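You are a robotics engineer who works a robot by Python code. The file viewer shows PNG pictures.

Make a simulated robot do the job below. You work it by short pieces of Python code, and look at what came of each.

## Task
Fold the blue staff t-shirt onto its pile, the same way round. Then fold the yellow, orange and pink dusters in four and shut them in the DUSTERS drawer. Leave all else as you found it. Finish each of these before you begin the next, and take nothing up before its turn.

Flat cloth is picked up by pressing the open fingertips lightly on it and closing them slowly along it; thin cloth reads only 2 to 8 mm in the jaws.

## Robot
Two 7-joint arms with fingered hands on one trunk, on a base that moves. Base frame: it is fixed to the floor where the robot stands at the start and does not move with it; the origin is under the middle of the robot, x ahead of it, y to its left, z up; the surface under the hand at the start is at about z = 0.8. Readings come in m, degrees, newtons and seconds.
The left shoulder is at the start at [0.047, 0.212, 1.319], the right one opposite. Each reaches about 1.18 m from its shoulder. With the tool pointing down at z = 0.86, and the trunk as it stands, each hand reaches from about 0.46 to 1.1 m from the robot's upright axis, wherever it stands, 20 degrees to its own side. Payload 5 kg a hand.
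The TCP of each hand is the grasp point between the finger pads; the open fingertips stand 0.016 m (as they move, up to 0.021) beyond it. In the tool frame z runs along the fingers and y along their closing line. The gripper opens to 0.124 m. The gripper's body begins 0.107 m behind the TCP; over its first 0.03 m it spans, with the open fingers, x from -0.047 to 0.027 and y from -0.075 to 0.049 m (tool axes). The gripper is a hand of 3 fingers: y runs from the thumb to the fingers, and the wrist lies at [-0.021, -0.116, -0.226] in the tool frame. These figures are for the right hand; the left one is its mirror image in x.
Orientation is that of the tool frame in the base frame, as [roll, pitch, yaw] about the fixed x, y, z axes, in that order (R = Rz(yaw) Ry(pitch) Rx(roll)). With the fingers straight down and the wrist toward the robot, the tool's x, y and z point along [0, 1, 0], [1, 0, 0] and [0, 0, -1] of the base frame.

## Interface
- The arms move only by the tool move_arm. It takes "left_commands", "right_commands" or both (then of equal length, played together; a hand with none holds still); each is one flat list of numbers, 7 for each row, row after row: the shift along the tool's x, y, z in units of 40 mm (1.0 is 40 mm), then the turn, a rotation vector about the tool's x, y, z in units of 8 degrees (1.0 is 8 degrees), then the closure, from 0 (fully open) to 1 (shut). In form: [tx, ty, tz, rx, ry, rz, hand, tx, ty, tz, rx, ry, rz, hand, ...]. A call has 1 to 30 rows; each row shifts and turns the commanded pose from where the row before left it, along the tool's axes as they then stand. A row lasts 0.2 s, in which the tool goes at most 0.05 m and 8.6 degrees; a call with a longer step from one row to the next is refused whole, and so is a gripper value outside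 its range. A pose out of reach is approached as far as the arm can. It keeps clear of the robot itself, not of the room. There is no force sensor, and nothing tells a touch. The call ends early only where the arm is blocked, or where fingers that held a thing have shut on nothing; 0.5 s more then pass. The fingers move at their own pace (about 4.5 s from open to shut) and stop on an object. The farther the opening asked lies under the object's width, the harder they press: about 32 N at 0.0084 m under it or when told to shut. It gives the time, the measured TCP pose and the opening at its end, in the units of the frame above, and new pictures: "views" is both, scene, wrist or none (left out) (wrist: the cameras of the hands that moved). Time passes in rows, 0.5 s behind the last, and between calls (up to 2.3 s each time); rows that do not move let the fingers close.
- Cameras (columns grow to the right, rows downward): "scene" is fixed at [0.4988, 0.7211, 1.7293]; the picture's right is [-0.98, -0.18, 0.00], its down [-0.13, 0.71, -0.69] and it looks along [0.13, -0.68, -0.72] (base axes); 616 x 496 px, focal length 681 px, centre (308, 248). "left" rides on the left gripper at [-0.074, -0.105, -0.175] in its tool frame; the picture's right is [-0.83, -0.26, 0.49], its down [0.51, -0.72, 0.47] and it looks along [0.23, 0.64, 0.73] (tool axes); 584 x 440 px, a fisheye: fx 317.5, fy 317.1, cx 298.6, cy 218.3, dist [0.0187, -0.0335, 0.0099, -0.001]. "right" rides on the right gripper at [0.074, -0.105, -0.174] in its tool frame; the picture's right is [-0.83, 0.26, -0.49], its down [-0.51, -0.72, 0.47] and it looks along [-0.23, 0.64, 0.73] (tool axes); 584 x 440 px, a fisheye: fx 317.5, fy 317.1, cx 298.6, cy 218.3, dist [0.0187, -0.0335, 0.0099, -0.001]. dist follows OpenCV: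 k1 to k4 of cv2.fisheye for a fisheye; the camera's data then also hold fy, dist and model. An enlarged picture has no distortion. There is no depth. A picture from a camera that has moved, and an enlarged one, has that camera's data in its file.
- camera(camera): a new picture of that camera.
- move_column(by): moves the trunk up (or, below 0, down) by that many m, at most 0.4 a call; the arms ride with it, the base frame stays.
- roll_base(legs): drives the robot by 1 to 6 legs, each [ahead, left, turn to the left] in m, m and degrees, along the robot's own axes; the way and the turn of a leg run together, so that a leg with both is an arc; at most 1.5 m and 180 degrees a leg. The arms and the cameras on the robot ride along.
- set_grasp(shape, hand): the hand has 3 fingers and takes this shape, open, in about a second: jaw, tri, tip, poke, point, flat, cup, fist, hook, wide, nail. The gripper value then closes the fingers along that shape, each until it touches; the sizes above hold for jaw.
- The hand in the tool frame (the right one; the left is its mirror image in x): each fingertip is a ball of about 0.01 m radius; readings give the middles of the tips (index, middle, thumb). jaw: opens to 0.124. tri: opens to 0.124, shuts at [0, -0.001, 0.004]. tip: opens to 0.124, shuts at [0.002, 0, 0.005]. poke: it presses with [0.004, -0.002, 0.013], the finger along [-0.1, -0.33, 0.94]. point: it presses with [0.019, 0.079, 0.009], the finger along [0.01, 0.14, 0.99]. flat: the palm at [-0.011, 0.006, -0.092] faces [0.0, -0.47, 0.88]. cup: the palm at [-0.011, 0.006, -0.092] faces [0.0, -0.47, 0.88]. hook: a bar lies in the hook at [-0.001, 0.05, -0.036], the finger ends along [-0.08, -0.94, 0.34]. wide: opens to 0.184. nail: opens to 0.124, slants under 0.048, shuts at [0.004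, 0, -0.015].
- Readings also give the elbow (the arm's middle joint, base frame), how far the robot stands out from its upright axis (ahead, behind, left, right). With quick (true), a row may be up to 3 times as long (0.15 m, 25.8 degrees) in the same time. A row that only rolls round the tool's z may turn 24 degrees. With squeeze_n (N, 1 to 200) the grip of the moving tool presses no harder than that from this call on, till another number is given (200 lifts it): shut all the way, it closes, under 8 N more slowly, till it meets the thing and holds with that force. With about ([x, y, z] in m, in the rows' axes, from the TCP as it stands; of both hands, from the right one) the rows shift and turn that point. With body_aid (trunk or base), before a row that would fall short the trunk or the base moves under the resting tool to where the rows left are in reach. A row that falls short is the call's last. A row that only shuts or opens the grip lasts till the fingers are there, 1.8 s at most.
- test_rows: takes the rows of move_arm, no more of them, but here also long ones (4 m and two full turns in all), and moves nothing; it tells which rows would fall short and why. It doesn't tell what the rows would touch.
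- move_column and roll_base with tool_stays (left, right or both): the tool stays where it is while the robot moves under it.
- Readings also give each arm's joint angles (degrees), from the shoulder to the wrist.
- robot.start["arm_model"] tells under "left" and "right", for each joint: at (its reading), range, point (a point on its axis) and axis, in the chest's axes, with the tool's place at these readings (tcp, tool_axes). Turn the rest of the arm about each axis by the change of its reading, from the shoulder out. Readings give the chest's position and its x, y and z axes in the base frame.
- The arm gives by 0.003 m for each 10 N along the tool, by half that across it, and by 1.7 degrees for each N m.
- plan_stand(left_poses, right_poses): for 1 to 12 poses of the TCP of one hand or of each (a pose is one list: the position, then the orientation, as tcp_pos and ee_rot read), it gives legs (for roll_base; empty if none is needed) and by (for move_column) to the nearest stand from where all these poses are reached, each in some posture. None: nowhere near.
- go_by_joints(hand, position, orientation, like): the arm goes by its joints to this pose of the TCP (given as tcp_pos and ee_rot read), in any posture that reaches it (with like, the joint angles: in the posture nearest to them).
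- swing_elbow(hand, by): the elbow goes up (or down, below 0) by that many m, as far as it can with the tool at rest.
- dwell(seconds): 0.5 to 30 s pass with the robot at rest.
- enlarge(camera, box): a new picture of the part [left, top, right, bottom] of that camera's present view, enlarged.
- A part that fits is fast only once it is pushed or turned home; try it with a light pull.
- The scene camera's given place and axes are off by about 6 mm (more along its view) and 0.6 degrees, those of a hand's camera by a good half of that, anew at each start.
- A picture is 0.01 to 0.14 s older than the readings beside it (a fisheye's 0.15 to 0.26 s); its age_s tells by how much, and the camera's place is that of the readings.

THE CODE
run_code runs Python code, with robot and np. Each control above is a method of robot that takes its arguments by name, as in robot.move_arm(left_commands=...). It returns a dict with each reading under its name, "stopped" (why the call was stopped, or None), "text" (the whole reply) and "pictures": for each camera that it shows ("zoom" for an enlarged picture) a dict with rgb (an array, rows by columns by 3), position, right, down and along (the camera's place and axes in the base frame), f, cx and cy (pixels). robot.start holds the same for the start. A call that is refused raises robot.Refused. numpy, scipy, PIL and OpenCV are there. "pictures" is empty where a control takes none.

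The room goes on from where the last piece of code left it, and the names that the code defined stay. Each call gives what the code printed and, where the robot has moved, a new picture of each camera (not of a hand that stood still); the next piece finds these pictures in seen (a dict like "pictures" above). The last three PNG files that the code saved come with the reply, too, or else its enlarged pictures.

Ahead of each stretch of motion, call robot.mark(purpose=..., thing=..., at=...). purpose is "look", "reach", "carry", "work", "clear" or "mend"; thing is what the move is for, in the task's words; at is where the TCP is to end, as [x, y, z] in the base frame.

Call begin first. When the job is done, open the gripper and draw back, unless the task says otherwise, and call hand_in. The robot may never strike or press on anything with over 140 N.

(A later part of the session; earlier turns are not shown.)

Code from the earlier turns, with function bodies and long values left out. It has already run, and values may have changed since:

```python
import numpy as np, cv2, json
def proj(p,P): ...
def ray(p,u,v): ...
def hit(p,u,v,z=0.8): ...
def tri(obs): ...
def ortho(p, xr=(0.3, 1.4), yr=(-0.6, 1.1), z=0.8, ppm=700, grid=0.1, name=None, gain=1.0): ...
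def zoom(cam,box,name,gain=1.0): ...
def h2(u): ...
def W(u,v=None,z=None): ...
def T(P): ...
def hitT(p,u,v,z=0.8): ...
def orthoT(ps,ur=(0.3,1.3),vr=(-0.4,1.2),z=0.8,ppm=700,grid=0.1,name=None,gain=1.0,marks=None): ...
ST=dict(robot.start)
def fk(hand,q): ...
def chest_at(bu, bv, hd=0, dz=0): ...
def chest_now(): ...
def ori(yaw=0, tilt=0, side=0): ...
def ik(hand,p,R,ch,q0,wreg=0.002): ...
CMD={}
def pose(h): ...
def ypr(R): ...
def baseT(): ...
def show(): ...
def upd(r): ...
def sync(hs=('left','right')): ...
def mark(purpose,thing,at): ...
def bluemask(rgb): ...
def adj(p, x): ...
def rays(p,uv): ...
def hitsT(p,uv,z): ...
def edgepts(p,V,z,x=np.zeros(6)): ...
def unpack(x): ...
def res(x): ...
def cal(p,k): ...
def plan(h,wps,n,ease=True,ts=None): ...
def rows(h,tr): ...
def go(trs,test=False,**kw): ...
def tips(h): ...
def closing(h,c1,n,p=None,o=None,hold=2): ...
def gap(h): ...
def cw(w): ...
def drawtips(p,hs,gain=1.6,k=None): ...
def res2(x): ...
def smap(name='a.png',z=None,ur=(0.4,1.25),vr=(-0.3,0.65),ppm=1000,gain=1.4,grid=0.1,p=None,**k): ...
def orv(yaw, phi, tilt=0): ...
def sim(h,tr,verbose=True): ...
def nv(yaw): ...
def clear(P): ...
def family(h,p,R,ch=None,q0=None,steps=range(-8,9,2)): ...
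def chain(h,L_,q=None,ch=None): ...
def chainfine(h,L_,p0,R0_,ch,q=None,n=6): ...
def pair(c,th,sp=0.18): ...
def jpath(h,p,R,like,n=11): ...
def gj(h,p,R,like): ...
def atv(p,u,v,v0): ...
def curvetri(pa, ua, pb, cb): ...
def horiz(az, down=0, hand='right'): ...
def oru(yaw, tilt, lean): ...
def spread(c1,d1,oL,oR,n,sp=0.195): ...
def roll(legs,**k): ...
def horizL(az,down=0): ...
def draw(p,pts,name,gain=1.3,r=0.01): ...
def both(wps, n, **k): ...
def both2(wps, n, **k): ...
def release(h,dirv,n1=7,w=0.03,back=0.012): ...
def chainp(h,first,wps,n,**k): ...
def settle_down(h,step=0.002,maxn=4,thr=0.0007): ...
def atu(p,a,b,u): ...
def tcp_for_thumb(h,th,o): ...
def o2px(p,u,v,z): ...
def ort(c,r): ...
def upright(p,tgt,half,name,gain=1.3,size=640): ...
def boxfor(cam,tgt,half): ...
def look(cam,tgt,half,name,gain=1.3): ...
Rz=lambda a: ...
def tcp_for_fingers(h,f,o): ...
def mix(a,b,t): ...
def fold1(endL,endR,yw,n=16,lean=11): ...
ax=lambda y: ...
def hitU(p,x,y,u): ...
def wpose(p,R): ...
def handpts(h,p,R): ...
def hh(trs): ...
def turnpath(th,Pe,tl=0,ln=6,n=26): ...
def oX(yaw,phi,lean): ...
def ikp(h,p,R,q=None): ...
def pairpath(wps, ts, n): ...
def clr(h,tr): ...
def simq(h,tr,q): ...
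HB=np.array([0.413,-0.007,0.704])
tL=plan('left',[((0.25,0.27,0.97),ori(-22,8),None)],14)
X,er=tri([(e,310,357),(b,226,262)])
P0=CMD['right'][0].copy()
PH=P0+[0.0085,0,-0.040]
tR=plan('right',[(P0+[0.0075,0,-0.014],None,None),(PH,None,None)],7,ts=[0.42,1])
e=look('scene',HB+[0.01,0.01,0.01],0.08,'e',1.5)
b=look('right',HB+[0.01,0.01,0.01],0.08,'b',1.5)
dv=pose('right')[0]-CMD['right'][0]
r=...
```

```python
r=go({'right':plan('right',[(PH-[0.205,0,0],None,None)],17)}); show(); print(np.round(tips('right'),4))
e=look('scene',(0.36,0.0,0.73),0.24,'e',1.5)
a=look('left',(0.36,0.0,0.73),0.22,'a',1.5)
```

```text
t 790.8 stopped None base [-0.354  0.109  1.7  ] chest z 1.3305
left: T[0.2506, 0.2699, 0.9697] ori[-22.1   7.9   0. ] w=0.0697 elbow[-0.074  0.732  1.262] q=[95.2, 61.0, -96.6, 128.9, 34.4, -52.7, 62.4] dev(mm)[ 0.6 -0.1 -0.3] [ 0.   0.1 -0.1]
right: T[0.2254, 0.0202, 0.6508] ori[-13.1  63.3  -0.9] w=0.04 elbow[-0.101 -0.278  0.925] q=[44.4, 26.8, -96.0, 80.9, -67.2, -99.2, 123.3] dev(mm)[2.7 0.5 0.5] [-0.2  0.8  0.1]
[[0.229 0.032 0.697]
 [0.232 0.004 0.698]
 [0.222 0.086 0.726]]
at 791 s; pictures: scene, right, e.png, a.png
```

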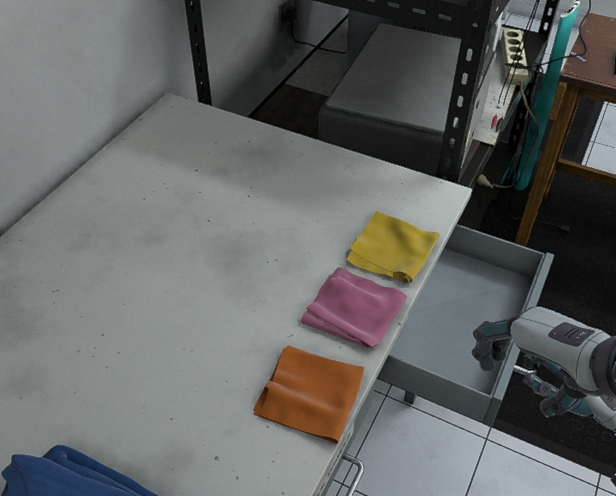

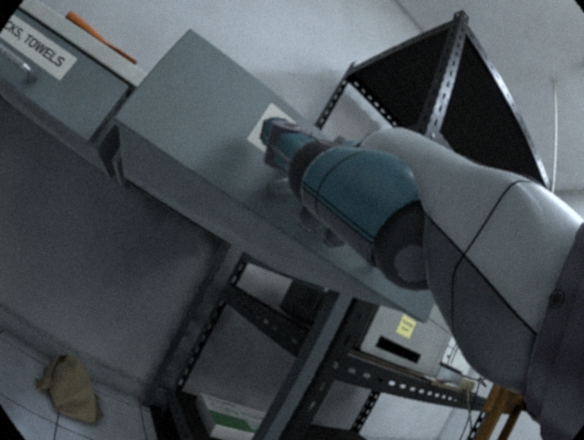

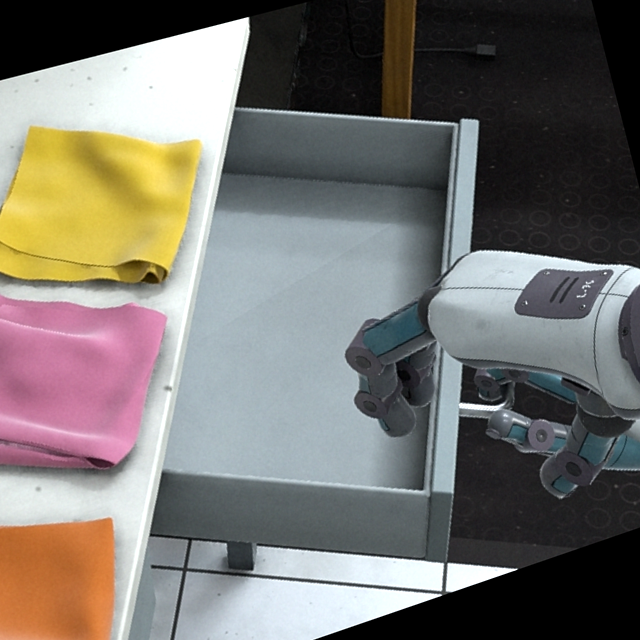

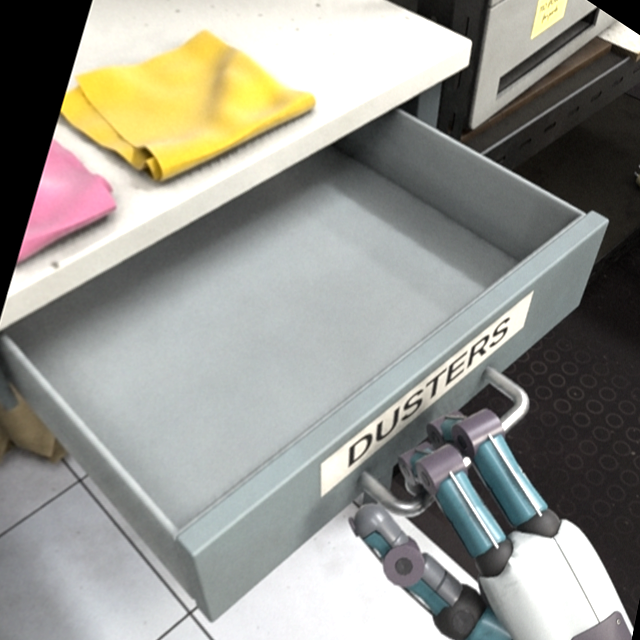

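```python
for n_,o1,o2 in [('front R top outer',(478,120),(608,220)),('front L top outer',(447,480),(193,558)),('front R top inner',(461,118),(593,211)),('wall L/front top',(431,489),(178,535)),('wall R/front top',(455,124),(583,214))]:
    X,er=tri([(e,*o1),(a,*o2)]); print(n_,T(X).round(4),np.round(er,4))
fl=[(335,148),(430,205),(522,261)]
for xy in [(225,173),(330,180),(445,189)]: print('floor R edge',curvetri(e,xy,a,fl))
print('back corner',[hitT(a,335,148,z).round(3) for z in (0.685,0.695,0.705)])
a2=look('left',(0.48,-0.1,0.71),0.09,'a2',2.5)
```

```text
front R top outer [ 0.252 -0.157  0.795] [0.001 0.001]
front L top outer [0.258 0.178 0.788] [0.002 0.002]
front R top inner [ 0.265 -0.161  0.792] [0.001 0.001]
wall L/front top [0.271 0.178 0.782] [0.002 0.002]
wall R/front top [ 0.27  -0.157  0.789] [0.001 0.001]
floor R edge (array([ 0.459, -0.19 ,  0.686]), np.float64(0.0))
floor R edge (array([ 0.362, -0.098,  0.78 ]), np.float64(0.0))
floor R edge (array([0.275, 0.054, 0.934]), np.float64(0.0))
back corner [array([ 0.538, -0.189,  0.685]), array([ 0.528, -0.179,  0.695]), array([ 0.519, -0.17 ,  0.705])]
at 791 s; pictures: a2.png
```

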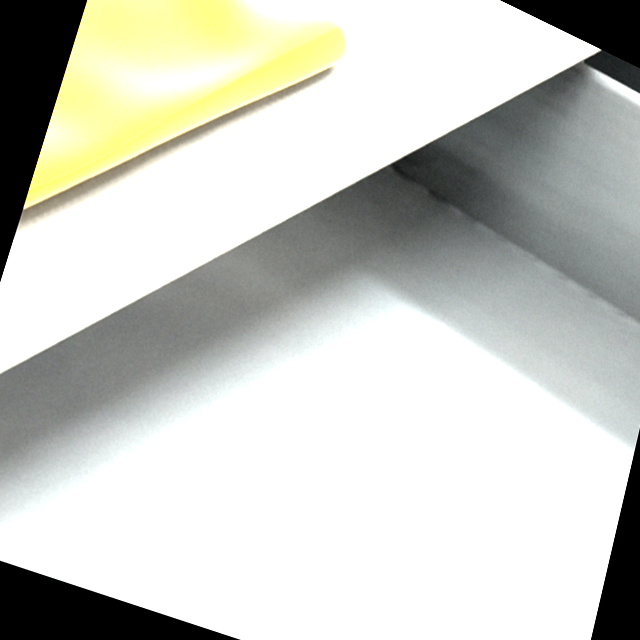

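```python
for d_ in (0.23,0.255,0.28):
    r=go({'right':plan('right',[(PH-[d_,0,0],None,None)],3,ease=False)})
    dv=(pose('right')[0]-CMD['right'][0])*1000; print(d_,dv.round(1),r['stopped'],np.round(tips('right'),4)[:2,0])
    if r['stopped'] or dv[0]>5: break
show()
e=look('scene',(0.33,0.0,0.73),0.26,'e',1.5)
orthoT([e],(0.12,0.50),(-0.24,0.22),0.765,1500,0.02,'o.png',1.5)
orthoT([e],(0.12,0.50),(-0.24,0.22),0.692,1500,0.02,'o2.png',1.5);
```

```text
0.23 [3.3 0.1 0.1] None [0.204 0.206]
0.255 [3.2 0.5 0.3] None [0.18  0.181]
0.28 [ 3.   0.6 -0.1] None [0.155 0.157]
t 794.0 stopped None base [-0.354  0.109  1.7  ] chest z 1.3294
left: T[0.2502, 0.2698, 0.97] ori[-22.1   8.    0.1] w=0.0697 elbow[-0.074  0.732  1.261] q=[95.4, 61.1, -96.5, 129.0, 34.4, -52.8, 62.3] dev(mm)[ 0.2 -0.2  0. ] [ 0.1 -0.  -0.1]
right: T[0.1506, 0.0203, 0.6502] ori[-13.2  63.2  -0.9] w=0.04 elbow[-0.17  -0.294  0.905] q=[34.6, 28.7, -89.4, 86.0, -76.7, -99.4, 119.6] dev(mm)[ 3.   0.6 -0.1] [-0.2  0.9 -0. ]
at 794 s; pictures: scene, right, e.png, o.png, o2.png
```

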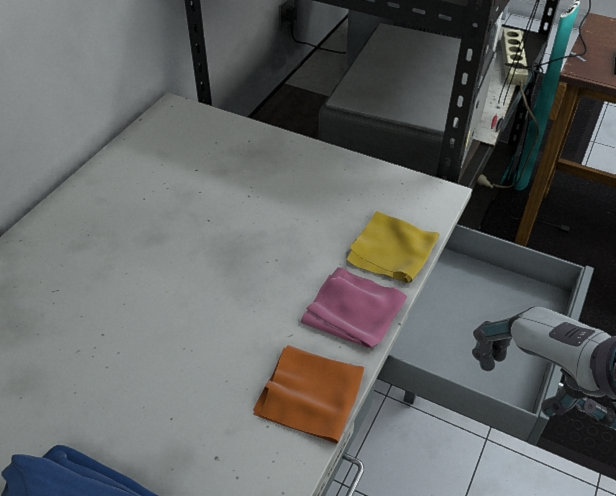

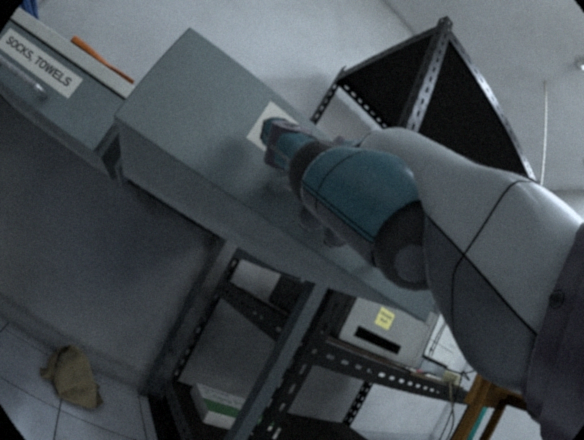

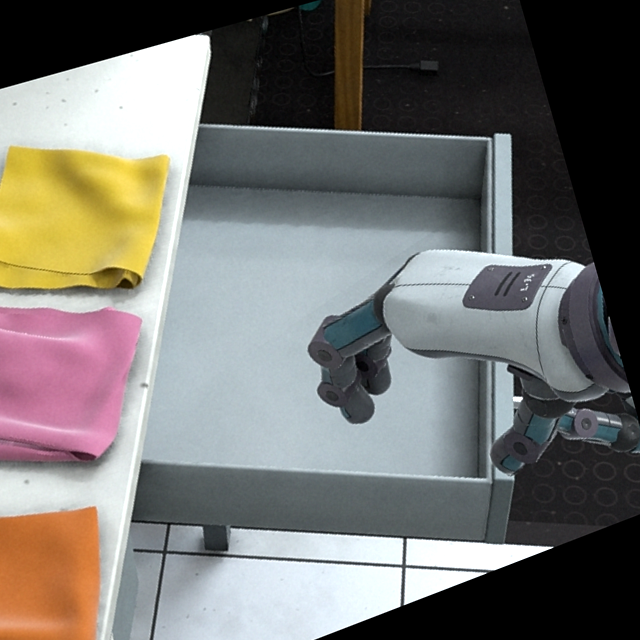

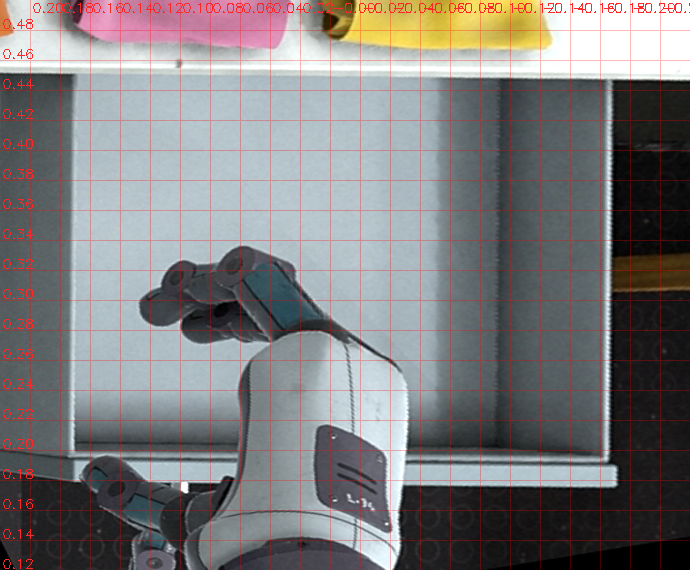

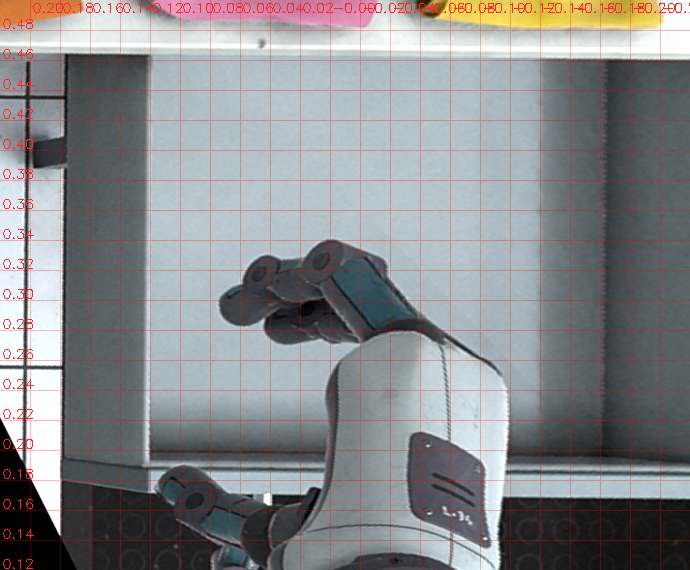

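```python
P0=CMD['right'][0].copy()
tR=plan('right',[(P0+[0.005,0,0.004],None,None),(P0+[0.004,0,0.035],None,None),(P0+[-0.018,-0.005,0.08],ori(-11,61),None),((0.125,-0.015,0.845),ori(0,50),None)],20,ts=[0.12,0.35,0.58,1])
oF=ori(-8,1.0)
tL=plan('left',[((0.42,0.12,0.95),ori(-16,5),cw(0.04)),((0.541,-0.035,0.865),oF,cw(0.04))],20)
r=go({'right':tR,'left':tL},test=True); print(hh({'right':tR,'left':tL}).min())
go({'left':plan('left',[((0.541,-0.035,0.812),oF,cw(0.04))],10)},test=True)
if 'short' not in r['text']:
    mark('clear','DUSTERS drawer',tR[-1][0])
    go({'right':tR,'left':tL})
    r=upd(robot.set_grasp(shape='jaw',hand='right')); CMD['right'][2]=0.0; show(); print(ST['left_fingertips'])
    pl=cal(robot.camera(camera='left')['pictures']['left'],'left')
    orthoT([pl],(0.42,0.64),(-0.14,0.08),0.806,2500,0.02,'o.png',1.5)
```

```text
right ik worst 0.0001 end q [ 42.  53. -90. 129. -64. -86. 103.] elbow [-0.163 -0.457  1.034] wrist [-0.122 -0.036  0.901] clear: table 0.538 side table 0.52 rack 0.63 max v 0.06
left ik worst 0.0 end q [ 92.   3. -94.  58.  46. -54.  61.] elbow [0.146 0.331 1.191] wrist [0.425 0.003 1.088] clear: table 0.289 side table 0.42 rack 0.314 max v 0.725
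right max step 0.015 2.3
left max step 0.027 1.2
every row is in reach
left fingertips at the last pose, as now bent (base frame): [[0.547, -0.208, 0.861], [0.556, -0.187, 0.861], [0.468, -0.164, 0.86]]
right fingertips at the last pose, as now bent (base frame): [[0.13, -0.04, 0.891], [0.132, -0.068, 0.89], [0.131, 0.011, 0.924]]
0.286
left ik worst 0.0 end q [ 89.   1. -95.  53.  43. -50.  60.] elbow [0.137 0.315 1.161] wrist [0.425 0.003 1.035] clear: table 0.236 side table 0.395 rack 0.314 max v 0.715
left max step 0.057 2.0
every row is in reach
left fingertips at the last pose, as now bent (base frame): [[0.547, -0.208, 0.808], [0.556, -0.187, 0.808], [0.468, -0.164, 0.807]]
t 799.3 stopped None base [-0.354  0.109  1.7  ] chest z 1.3306
left: T[0.5405, -0.0352, 0.8648] ori[-8.   0.9 -0.1] w=0.041 elbow[0.144 0.331 1.188] q=[91.8, 3.4, -93.4, 57.7, 45.5, -54.3, 60.1] dev(mm)[-0.5 -0.2 -0.2] [-0.1  0.1 -0. ]
right: T[0.1241, -0.0148, 0.8463] ori[-0.2 50.2  0.2] w=0.118 elbow[-0.168 -0.457  1.032] q=[40.5, 53.0, -89.3, 128.9, -64.5, -85.6, 102.7] dev(mm)[-0.9  0.2  1.3] [ 0.1 -0.2 -0.1]
[[-0.0079, 0.0293, 0.0054], [0.0161, 0.0295, 0.0044], [-0.0001, -0.0319, 0.0027]]
at 800 s; pictures: scene, right, left, o.png
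```

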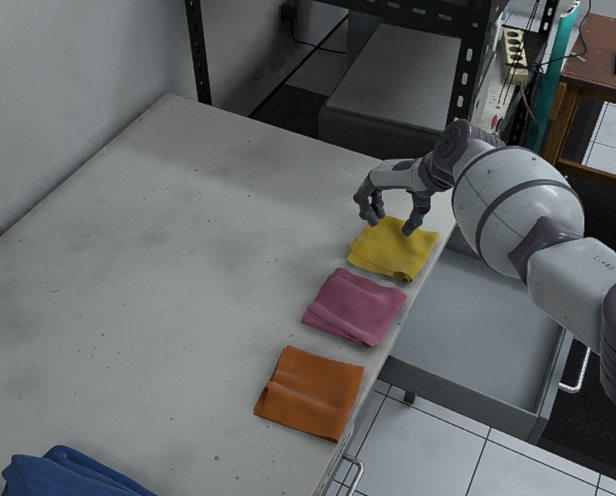

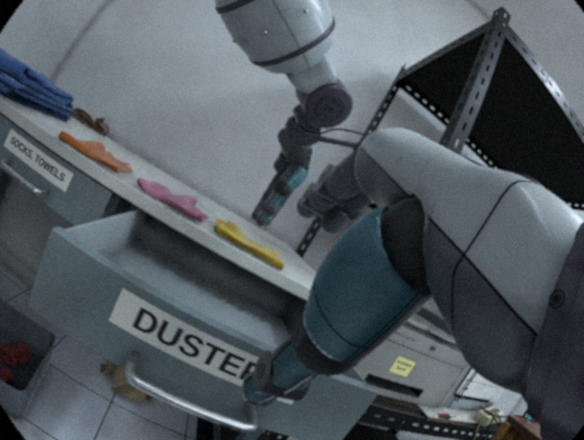

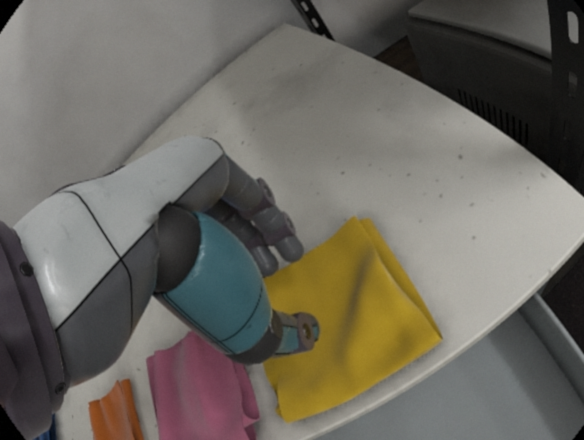

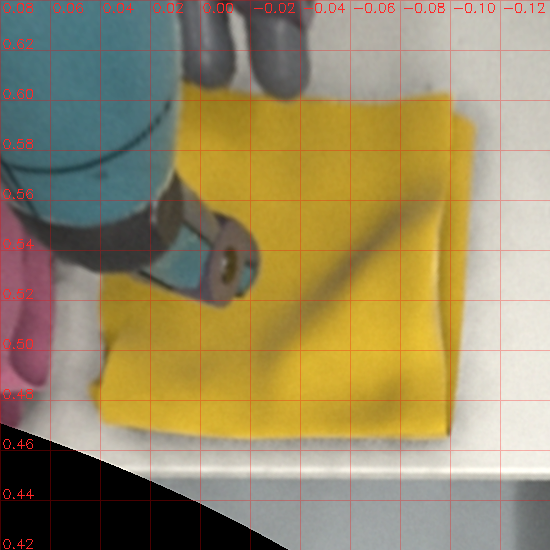

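```python
def hpts(h,p,R,w):
    s=1 if h=='right' else -1; y=w/2+0.01
    L=[((0,-y,0.003),0.0105),((0,-y*0.85-0.016,-0.022),0.013),((0,-y*0.55-0.036,-0.055),0.018),((0,-y*0.2-0.04,-0.10),0.02),
       ((0.009,y,0.004),0.0105),((-0.016,y,0.004),0.0105),((-0.004,y*0.8+0.035,-0.05),0.022),((-0.01,-0.015,-0.12),0.045),((-0.015,-0.07,-0.18),0.04),((-0.021,-0.116,-0.226),0.058),((0.074,-0.105,-0.174),0.025)]
    return [(p+R@(np.array(q)*[s,1,1]),r) for q,r in L]
BOX={'front':([0.176,-0.192,0.685],[0.198,0.178,0.768]),'wR':([0.19,-0.188,0.685],[0.6,-0.182,0.765]),'wL':([0.19,0.168,0.685],[0.6,0.175,0.765]),'floor':([0.19,-0.188,0.68],[0.6,0.175,0.694]),'table':([0.445,-0.265,0.775],[1.2,1.05,0.80]),'handle':([0.135,-0.07,0.699],[0.18,0.06,0.709]),'drawerL':([0.449,0.228,0.685],[0.8,0.6,0.775])}
def envclr(h,tr):
    best={}
    for i,(p,R,c) in enumerate(tr):
        for j,(q,r_) in enumerate(hpts(h,p,R,0.124*(1-c))):
            for k,(lo,hi) in BOX.items():
                d_=np.linalg.norm(np.maximum(np.maximum(np.array(lo)-q,q-np.array(hi)),0))-r_
                if k not in best or d_<best[k][0]: best[k]=(round(float(d_),3),i,j)
    return best
vc=-0.033; oS=ori(0,50)
tL=plan('left',[((0.546,vc,0.835),oF,None),((0.546,vc,0.8143),oF,None)],8,ts=[0.5,1])
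tR=plan('right',[((0.20,-0.022,0.868),oS,cw(0.07))],8)
print(envclr('right',[(p,R,0) for p,R,c in tR]))
mark('reach','yellow duster',tL[-1][0])
r=go({'left':tL,'right':tR}); show(); print(np.round(tips('left'),4))
```

```text
{'front': (0.037, 7, 0), 'wR': (0.159, 7, 0), 'wL': (0.188, 7, 0), 'floor': (0.111, 6, 0), 'table': (0.219, 7, 4), 'handle': (0.081, 2, 0), 'drawerL': (0.335, 7, 4)}
t 802.4 stopped None base [-0.354  0.109  1.7  ] chest z 1.3301
left: T[0.5458, -0.034, 0.8175] ori[-8.   1.  -0.1] w=0.0407 elbow[0.137 0.312 1.165] q=[89.1, 1.2, -94.6, 51.8, 44.5, -49.9, 59.4] dev(mm)[-0.2 -1.   3.2] [-0.1  0.  -0. ]
right: T[0.1987, -0.0213, 0.8691] ori[-0.3 50.2  0.2] w=0.07 elbow[-0.135 -0.458  1.05 ] q=[47.0, 53.5, -85.8, 127.0, -56.0, -80.6, 102.4] dev(mm)[-1.3  0.7  1.1] [ 0.1 -0.2 -0.2]
[[ 0.574 -0.046  0.813]
 [ 0.577 -0.022  0.814]
 [ 0.514 -0.03   0.814]]
at 803 s; pictures: scene, right, left
```

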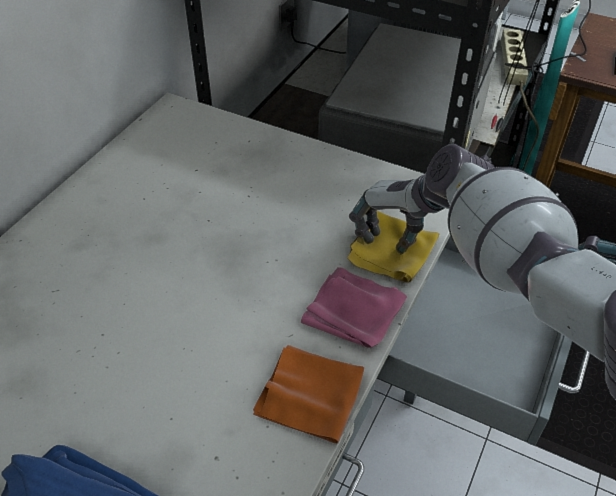

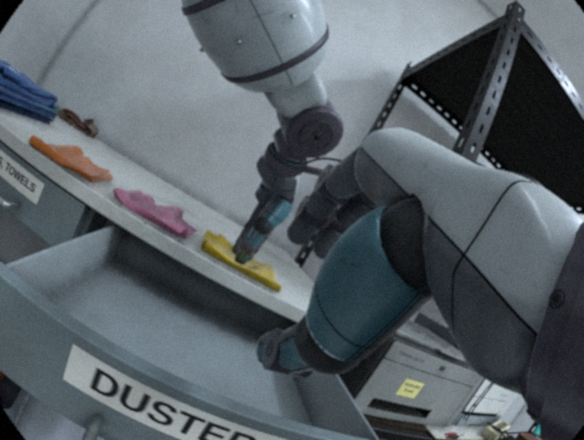

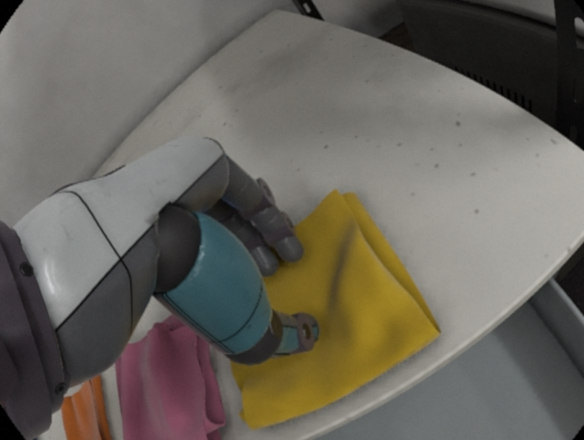

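```python
tL=plan('left',[((0.493,vc,0.8147),oF,None)],10)
th=lambda P,o,w: np.array(P)-o@np.array([0,-(w/2+0.011),0.003])
tR=plan('right',[((0.30,vc,0.845),oS,None),(th((0.345,vc,0.774),oS,0.07),oS,None)],12)
print(envclr('right',tR),hh({'left':tL,'right':tR}).min())
mark('work','yellow duster',tL[-1][0])
r=go({'left':tL,'right':tR}); show(); print(np.round(tips('right'),4))
b=look('right',(0.43,vc,0.795),0.09,'b',1.5)
a=look('left',(0.46,vc,0.80),0.10,'a',1.4)
e=look('scene',(0.46,vc,0.80),0.10,'e',1.4)
```

```text
{'front': (0.048, 2, 0), 'wR': (0.119, 11, 9), 'wL': (0.125, 11, 10), 'floor': (0.07, 11, 0), 'table': (0.049, 11, 5), 'handle': (0.101, 11, 9), 'drawerL': (0.254, 11, 4)} 0.037
t 805.5 stopped None base [-0.354  0.109  1.7  ] chest z 1.3305
left: T[0.4929, -0.0335, 0.8182] ori[-8.1  0.9 -0.1] w=0.0384 elbow[0.136 0.354 1.164] q=[89.0, 6.2, -96.1, 65.2, 39.8, -55.2, 67.8] dev(mm)[-0.1 -0.5  3.5] [-0.1  0.1 -0.1]
right: T[0.3712, -0.0323, 0.8122] ori[-0.3 50.1  0.2] w=0.0701 elbow[-0.071 -0.412  1.04 ] q=[54.8, 45.8, -81.6, 103.7, -50.1, -65.6, 110.4] dev(mm)[-1.1  0.7  1. ] [ 0.1 -0.1 -0.2]
[[ 0.403 -0.024  0.843]
 [ 0.403 -0.048  0.843]
 [ 0.345 -0.032  0.774]]
at 805 s; pictures: scene, right, left, b.png, a.png, e.png
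```

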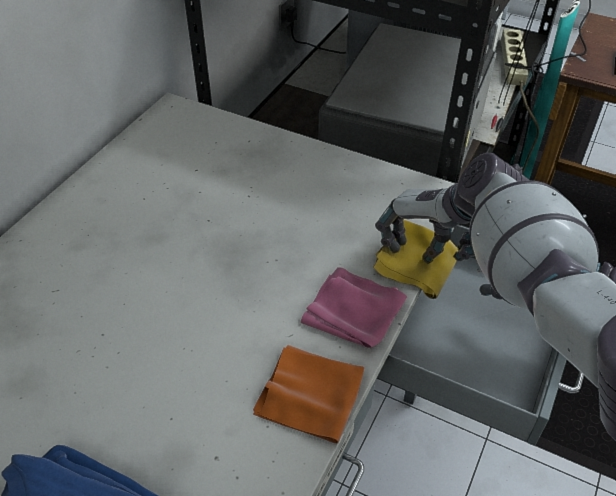

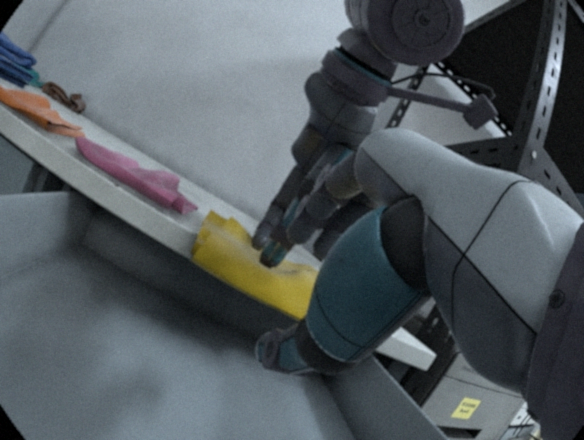

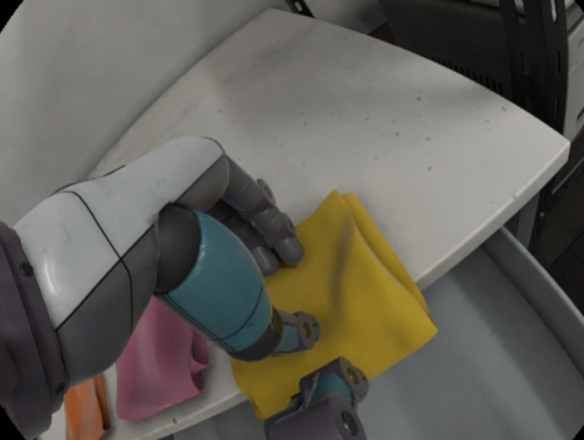

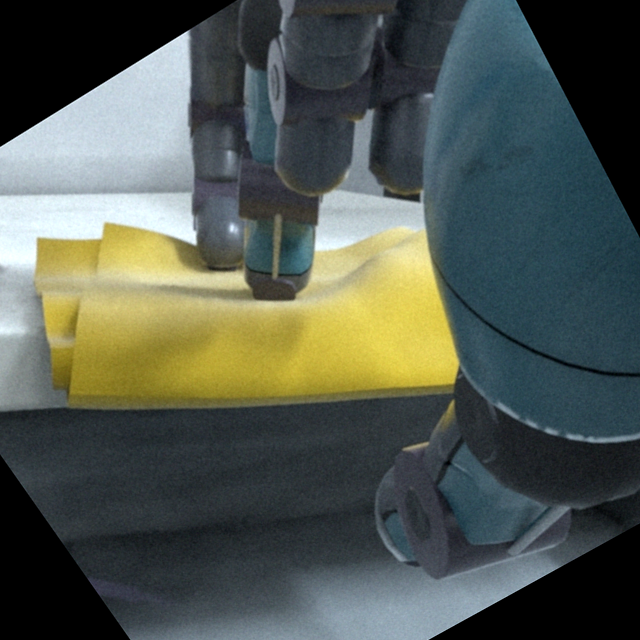

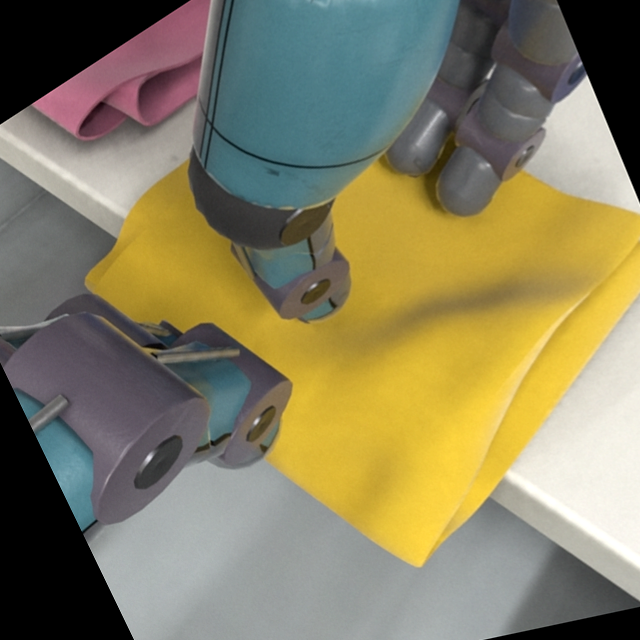

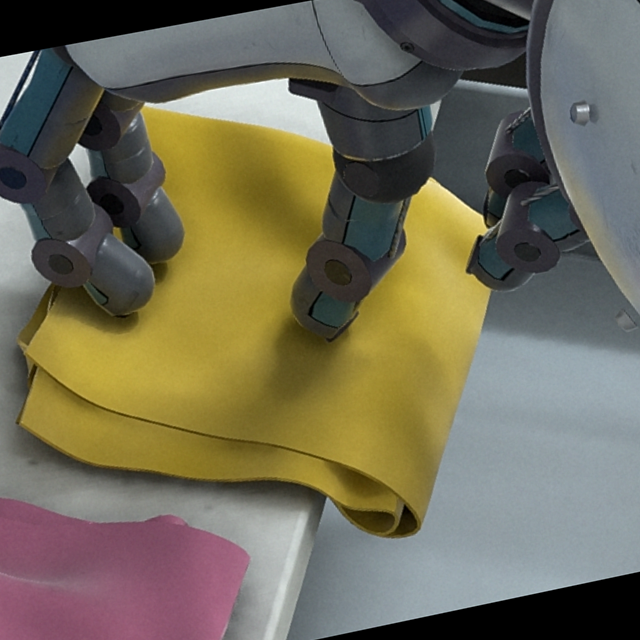

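```python
print(curvetri(b,(300,400),e,[(420,530),(450,430),(475,340),(490,290)]), T(tri([(b,68,400),(e,418,533)])[0]))
oF2=ori(0,1.0)
tL=plan('left',[((0.50,vc+0.003,0.855),oF,None),((0.52,0.15,0.90),ori(-4,1),None),((0.543,0.318,0.865),oF2,None)],22,ts=[0.22,0.6,1])
tR=[tuple(CMD['right'])]*7+plan('right',[(th((0.39,vc,0.759),oS,0.07),oS,None),(th((0.428,vc,0.759),oS,0.07),oS,None),(th((0.4315,vc,0.770),oS,0.07),oS,None),(th((0.4315,vc,0.789),oS,0.07),oS,None)],16)
print(envclr('right',tR),hh({'left':tL,'right':tR}).min())
r=go({'left':tL,'right':tR},test=True)
if 'short' not in r['text']:
    mark('reach','yellow duster',tR[-1][0])
    r=go({'left':tL,'right':tR}); show(); print(np.round(tips('right'),4))
    b=look('right',(0.43,vc,0.80),0.08,'b',1.5)
    e=look('scene',(0.45,vc,0.80),0.10,'e',1.4)
    pl=cal(robot.camera(camera='left')['pictures']['left'],'left')
    orthoT([pl],(0.42,0.64),(0.20,0.42),0.804,2500,0.02,'o.png',1.5)
```

```text
(array([ 0.415, -0.023,  0.776]), np.float64(0.0001)) [0.416 0.035 0.782]
{'front': (0.027, 16, 9), 'wR': (0.097, 14, 9), 'wL': (0.117, 17, 10), 'floor': (0.055, 13, 0), 'table': (0.002, 19, 0), 'handle': (0.086, 14, 9), 'drawerL': (0.247, 12, 4)} 0.038
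left ik worst 0.0002 end q [ 93.  35. -94.  75.  49. -48.  55.] elbow [0.073 0.581 1.212] wrist [0.423 0.339 1.089] clear: table 0.251 side table 0.367 rack 0.328 max v 0.581
right ik worst 0.0001 end q [ 60.  42. -80.  94. -46. -58. 111.] elbow [-0.032 -0.385  1.048] wrist [ 0.212 -0.054  0.882] clear: table 0.237 side table 0.636 rack 0.369 max v -0.054
left max step 0.037 0.6
right max step 0.011 0.0
every row is in reach
left fingertips at the last pose, as now bent (base frame): [[0.635, 0.14, 0.86], [0.642, 0.162, 0.86], [0.579, 0.164, 0.86]]
right fingertips at the last pose, as now bent (base frame): [[0.465, -0.158, 0.857], [0.458, -0.181, 0.857], [0.406, -0.15, 0.789]]
t 810.6 stopped None base [-0.354  0.109  1.7  ] chest z 1.3306
left: T[0.5424, 0.3168, 0.8644] ori[-0.1  1.  -0.2] w=0.0398 elbow[0.073 0.582 1.21 ] q=[92.2, 35.0, -93.4, 74.7, 49.0, -48.0, 55.2] dev(mm)[-0.6 -1.2 -0.6] [-0.2  0.  -0.1]
right: T[0.4577, -0.0328, 0.8263] ori[-0.3 50.   0.2] w=0.0702 elbow[-0.031 -0.386  1.049] q=[60.7, 42.0, -80.6, 94.5, -45.9, -59.1, 110.9] dev(mm)[-1.1  0.2  0.1] [ 0.1 -0.  -0.2]
[[ 0.489 -0.024  0.857]
 [ 0.49  -0.048  0.857]
 [ 0.432 -0.033  0.788]]
at 811 s; pictures: scene, right, left, b.png, e.png, o.png
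```

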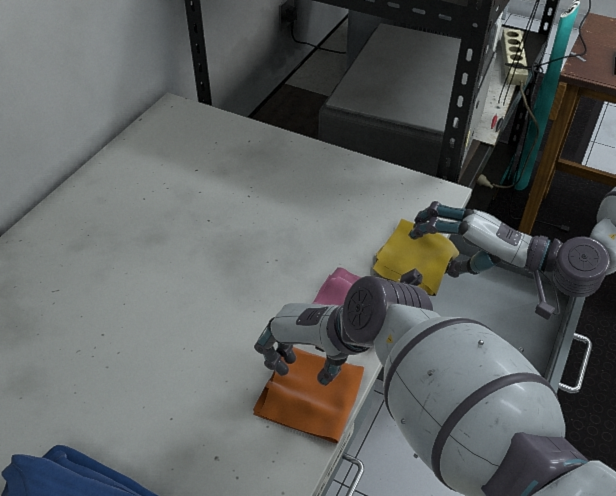

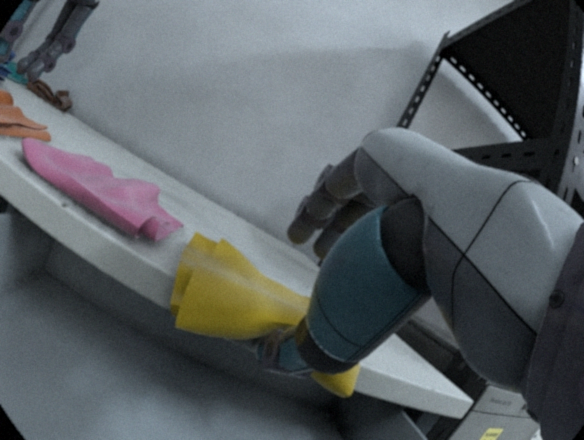

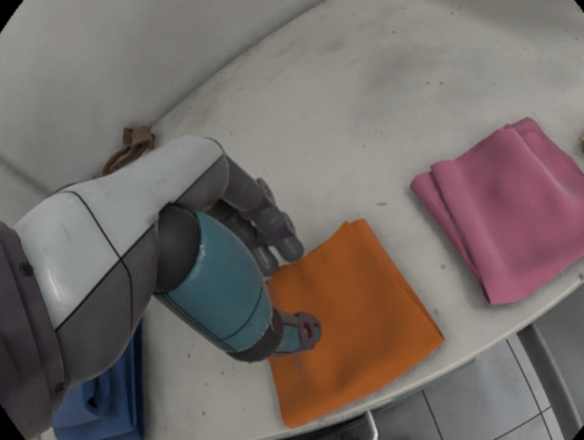

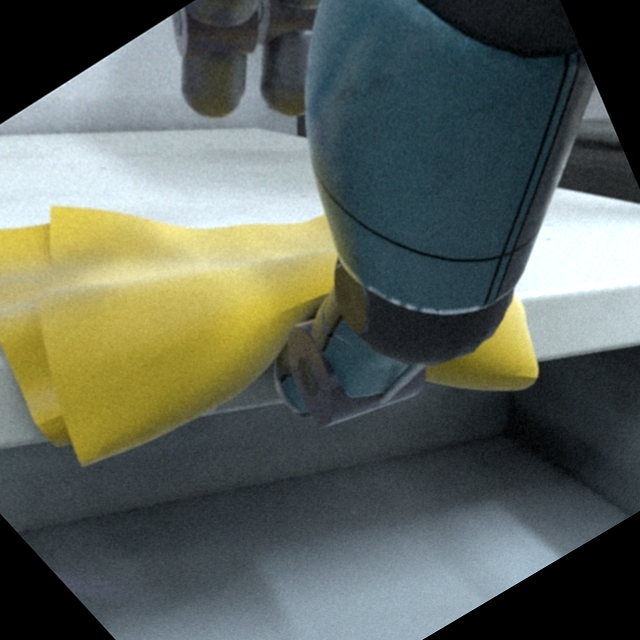

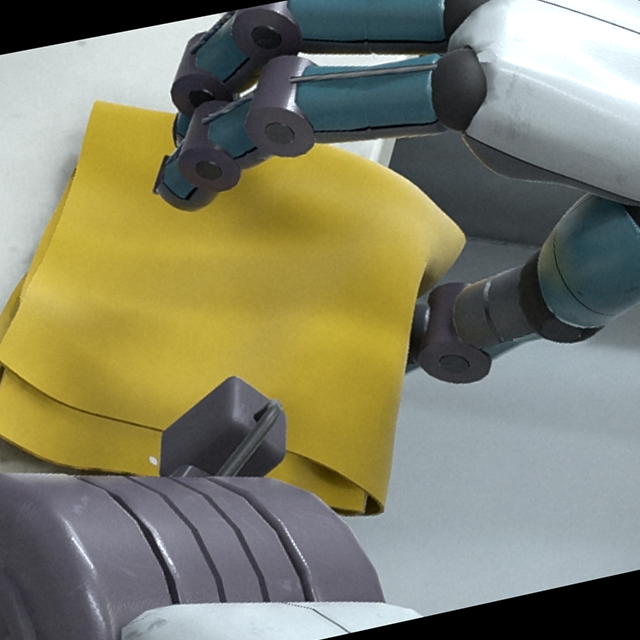

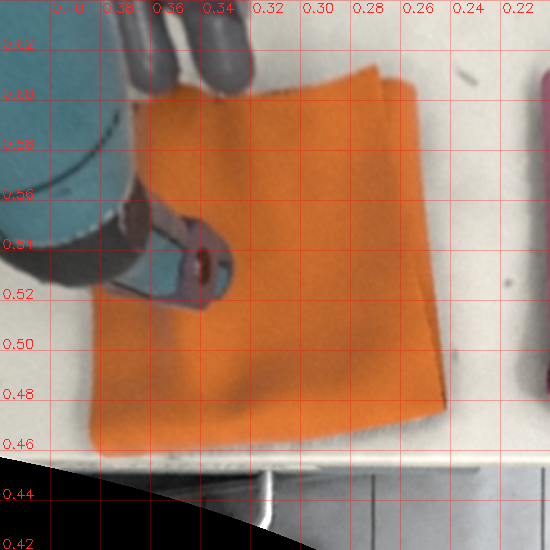

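```python
Pp=np.array([0.4345,vc,0.812])
mark('work','yellow duster',Pp)
r=go({'right':closing('right',1.0,13,p=Pp,hold=3)}); show(); print(gap('right'),np.round(tips('right'),4))
b=look('right',(0.43,vc,0.80),0.08,'b',1.5)
vt=-0.094
tR=plan('right',[((0.395,vc-0.004,0.828),ori(0,52),None),((0.335,vc-0.02,0.838),ori(0,55),None),((0.335,vt+0.01,0.835),ori(0,55),None),((0.372,vt,0.825),ori(0,55),None)],22)
print(envclr('right',tR)); r=go({'right':tR},test=True)
```

```text
t 814.2 stopped None base [-0.354  0.109  1.7  ] chest z 1.3306
left: T[0.5424, 0.3175, 0.8642] ori[-0.1  1.  -0.2] w=0.0398 elbow[0.073 0.582 1.21 ] q=[92.2, 35.0, -93.5, 74.6, 49.1, -47.9, 55.2] dev(mm)[-0.6 -0.5 -0.8] [-0.2  0.  -0.1]
right: T[0.4345, -0.0329, 0.814] ori[-0.4 50.2  0.3] w=0.0 elbow[-0.044 -0.39   1.042] q=[58.3, 42.7, -80.5, 96.1, -48.0, -60.5, 111.6] dev(mm)[0.  0.1 2. ] [ 0.2 -0.2 -0.2]
[0.023 0.026] [[ 0.444 -0.024  0.816]
 [ 0.442 -0.049  0.816]
 [ 0.429 -0.032  0.8  ]]
{'front': (0.044, 0, 9), 'wR': (0.077, 21, 9), 'wL': (0.125, 0, 10), 'floor': (0.1, 0, 0), 'table': (0.009, 0, 0), 'handle': (0.1, 21, 9), 'drawerL': (0.246, 0, 4)}
right ik worst 0.0002 end q [ 54.  51. -82. 103. -57. -64. 118.] elbow [-0.094 -0.445  1.063] wrist [ 0.121 -0.115  0.859] clear: table 0.266 side table 0.638 rack 0.391 max v -0.054
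right max step 0.013 0.5
every row is in reach
right fingertips at the last pose, as now bent (base frame): [[0.342, -0.186, 0.828], [0.334, -0.21, 0.828], [0.328, -0.192, 0.812]]
at 814 s; pictures: scene, right, b.png
```

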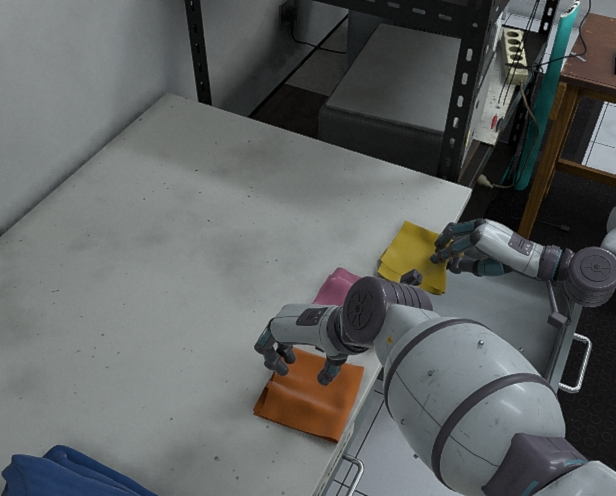

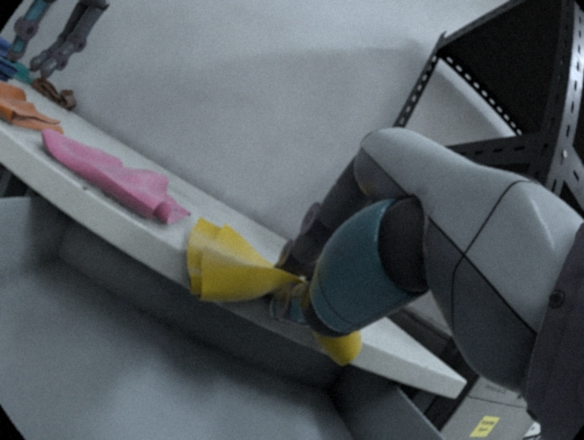

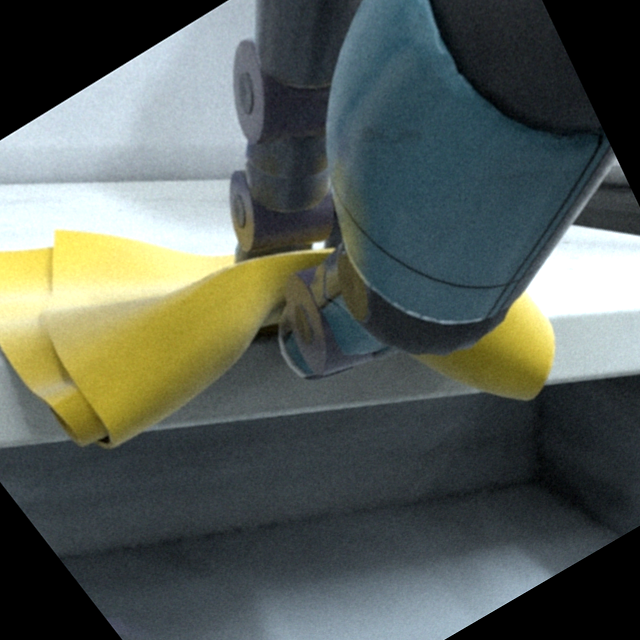

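```python
tR=plan('right',[((0.395,vc-0.006,0.828),ori(0,52),None),((0.345,vc-0.03,0.838),ori(0,54),None),((0.335,vt,0.835),ori(0,55),None)],17)
mark('carry','yellow duster',(0.33,vt,0.724))
r=go({'right':tR}); show(); print(gap('right'))
b=look('right',(0.37,vt,0.78),0.11,'b',1.7)
e=look('scene',(0.37,vt,0.78),0.12,'e',1.4)
a=look('left',(0.37,vt,0.78),0.12,'a',1.4)
```

```text
t 818.0 stopped None base [-0.354  0.109  1.7  ] chest z 1.3306
left: T[0.5432, 0.3174, 0.8647] ori[-0.1  1.  -0.2] w=0.0398 elbow[0.073 0.581 1.214] q=[92.8, 35.0, -94.4, 74.6, 49.5, -47.5, 55.5] dev(mm)[ 0.2 -0.6 -0.3] [-0.2  0.  -0.1]
right: T[0.3347, -0.094, 0.8363] ori[ 0.3 54.8 -0.3] w=0.0 elbow[-0.11  -0.46   1.071] q=[52.5, 54.0, -82.5, 108.9, -57.6, -67.5, 116.3] dev(mm)[-0.3  0.   1.3] [-0.2  0.2 -0. ]
[0.022 0.026]
Traceback (most recent call last):
  File "code301", line 6, in <module>
    a=look('left',(0.37,vt,0.78),0.12,'a',1.4)
  File "code166", line 17, in look
    p=robot.enlarge(camera=cam,box=boxfor(cam,tgt,half))['pictures']['zoom']
      ~~~~~~~~~~~~~^^^^^^^^^^^^^^^^^^^^^^^^^^^^^^^^^^^^^
Refused: 655 is not a number from 0 to 584
at 821 s; pictures: scene, right, b.png, e.png
```

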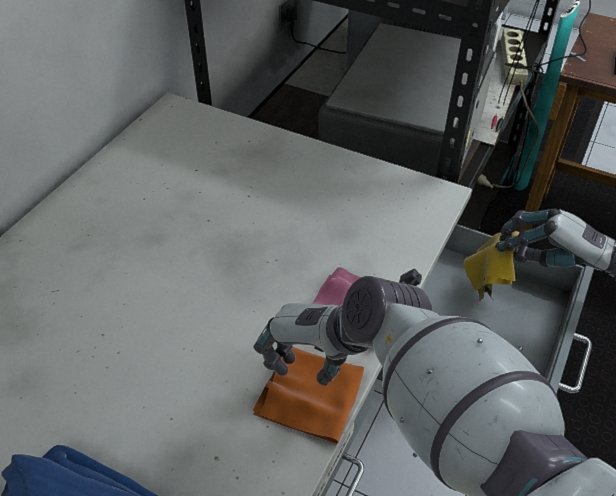

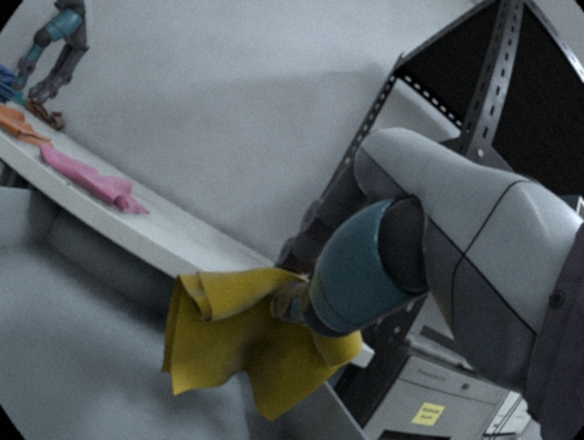

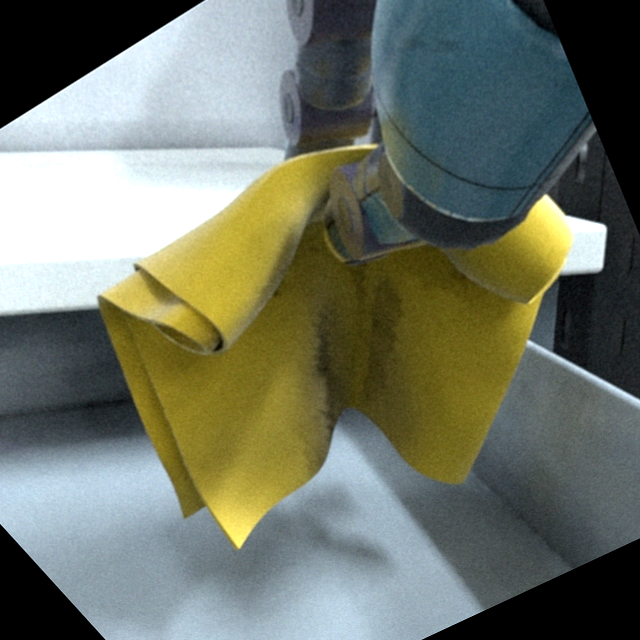

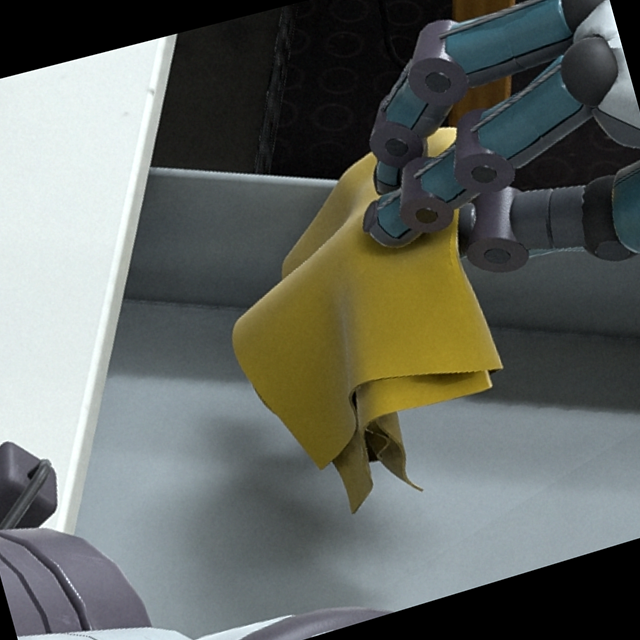

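```python
tR=plan('right',[((0.385,vt,0.828),ori(0,53),None),((0.412,vt,0.815),ori(0,50),None)],9)
tR=chainp('right',tR,[((0.385,vt,0.797),ori(0,46),None),((0.345,vt,0.768),ori(0,35),None),((0.316,vt,0.745),ori(0,25),None),((0.310,vt,0.724),ori(0,20),None)],20)
print(envclr('right',tR)); r=go({'right':tR},test=True)
if 'short' not in r['text']:
    r=go({'right':tR}); show(); print(gap('right'),np.round(tips('right'),3))
    b=look('right',(0.35,vt,0.71),0.11,'b',1.7)
    e=look('scene',(0.35,vt,0.71),0.12,'e',1.5)
```

```text
{'front': (0.032, 28, 3), 'wR': (0.058, 28, 7), 'wL': (0.178, 13, 10), 'floor': (0.013, 28, 0), 'table': (0.02, 8, 4), 'handle': (0.074, 28, 2), 'drawerL': (0.307, 9, 4)}
right ik worst 0.0002 end q [ 60.  54. -86. 107. -15. -56.  97.] elbow [-0.08  -0.457  1.092] wrist [ 0.124 -0.115  0.896] clear: table 0.284 side table 0.699 rack 0.372 max v -0.1
right max step 0.011 2.1
every row is in reach
right fingertips at the last pose, as now bent (base frame): [[0.282, -0.169, 0.721], [0.275, -0.193, 0.722], [0.261, -0.172, 0.716]]
t 827.1 stopped None base [-0.354  0.109  1.7  ] chest z 1.3294
left: T[0.5432, 0.3175, 0.8643] ori[-0.1  1.  -0.2] w=0.0398 elbow[0.074 0.581 1.213] q=[93.0, 35.0, -94.4, 74.7, 49.4, -47.6, 55.6] dev(mm)[ 0.2 -0.5 -0.7] [-0.2  0.  -0.1]
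right: T[0.3101, -0.0932, 0.7247] ori[-0.3 20.1  0.2] w=0.0 elbow[-0.079 -0.456  1.091] q=[59.6, 53.6, -85.8, 107.6, -14.9, -56.0, 97.5] dev(mm)[0.1 0.8 0.7] [ 0.2 -0.1 -0.2]
[0.022 0.025] [[ 0.318 -0.084  0.721]
 [ 0.318 -0.108  0.722]
 [ 0.298 -0.093  0.716]]
at 827 s; pictures: scene, right, b.png, e.png
```

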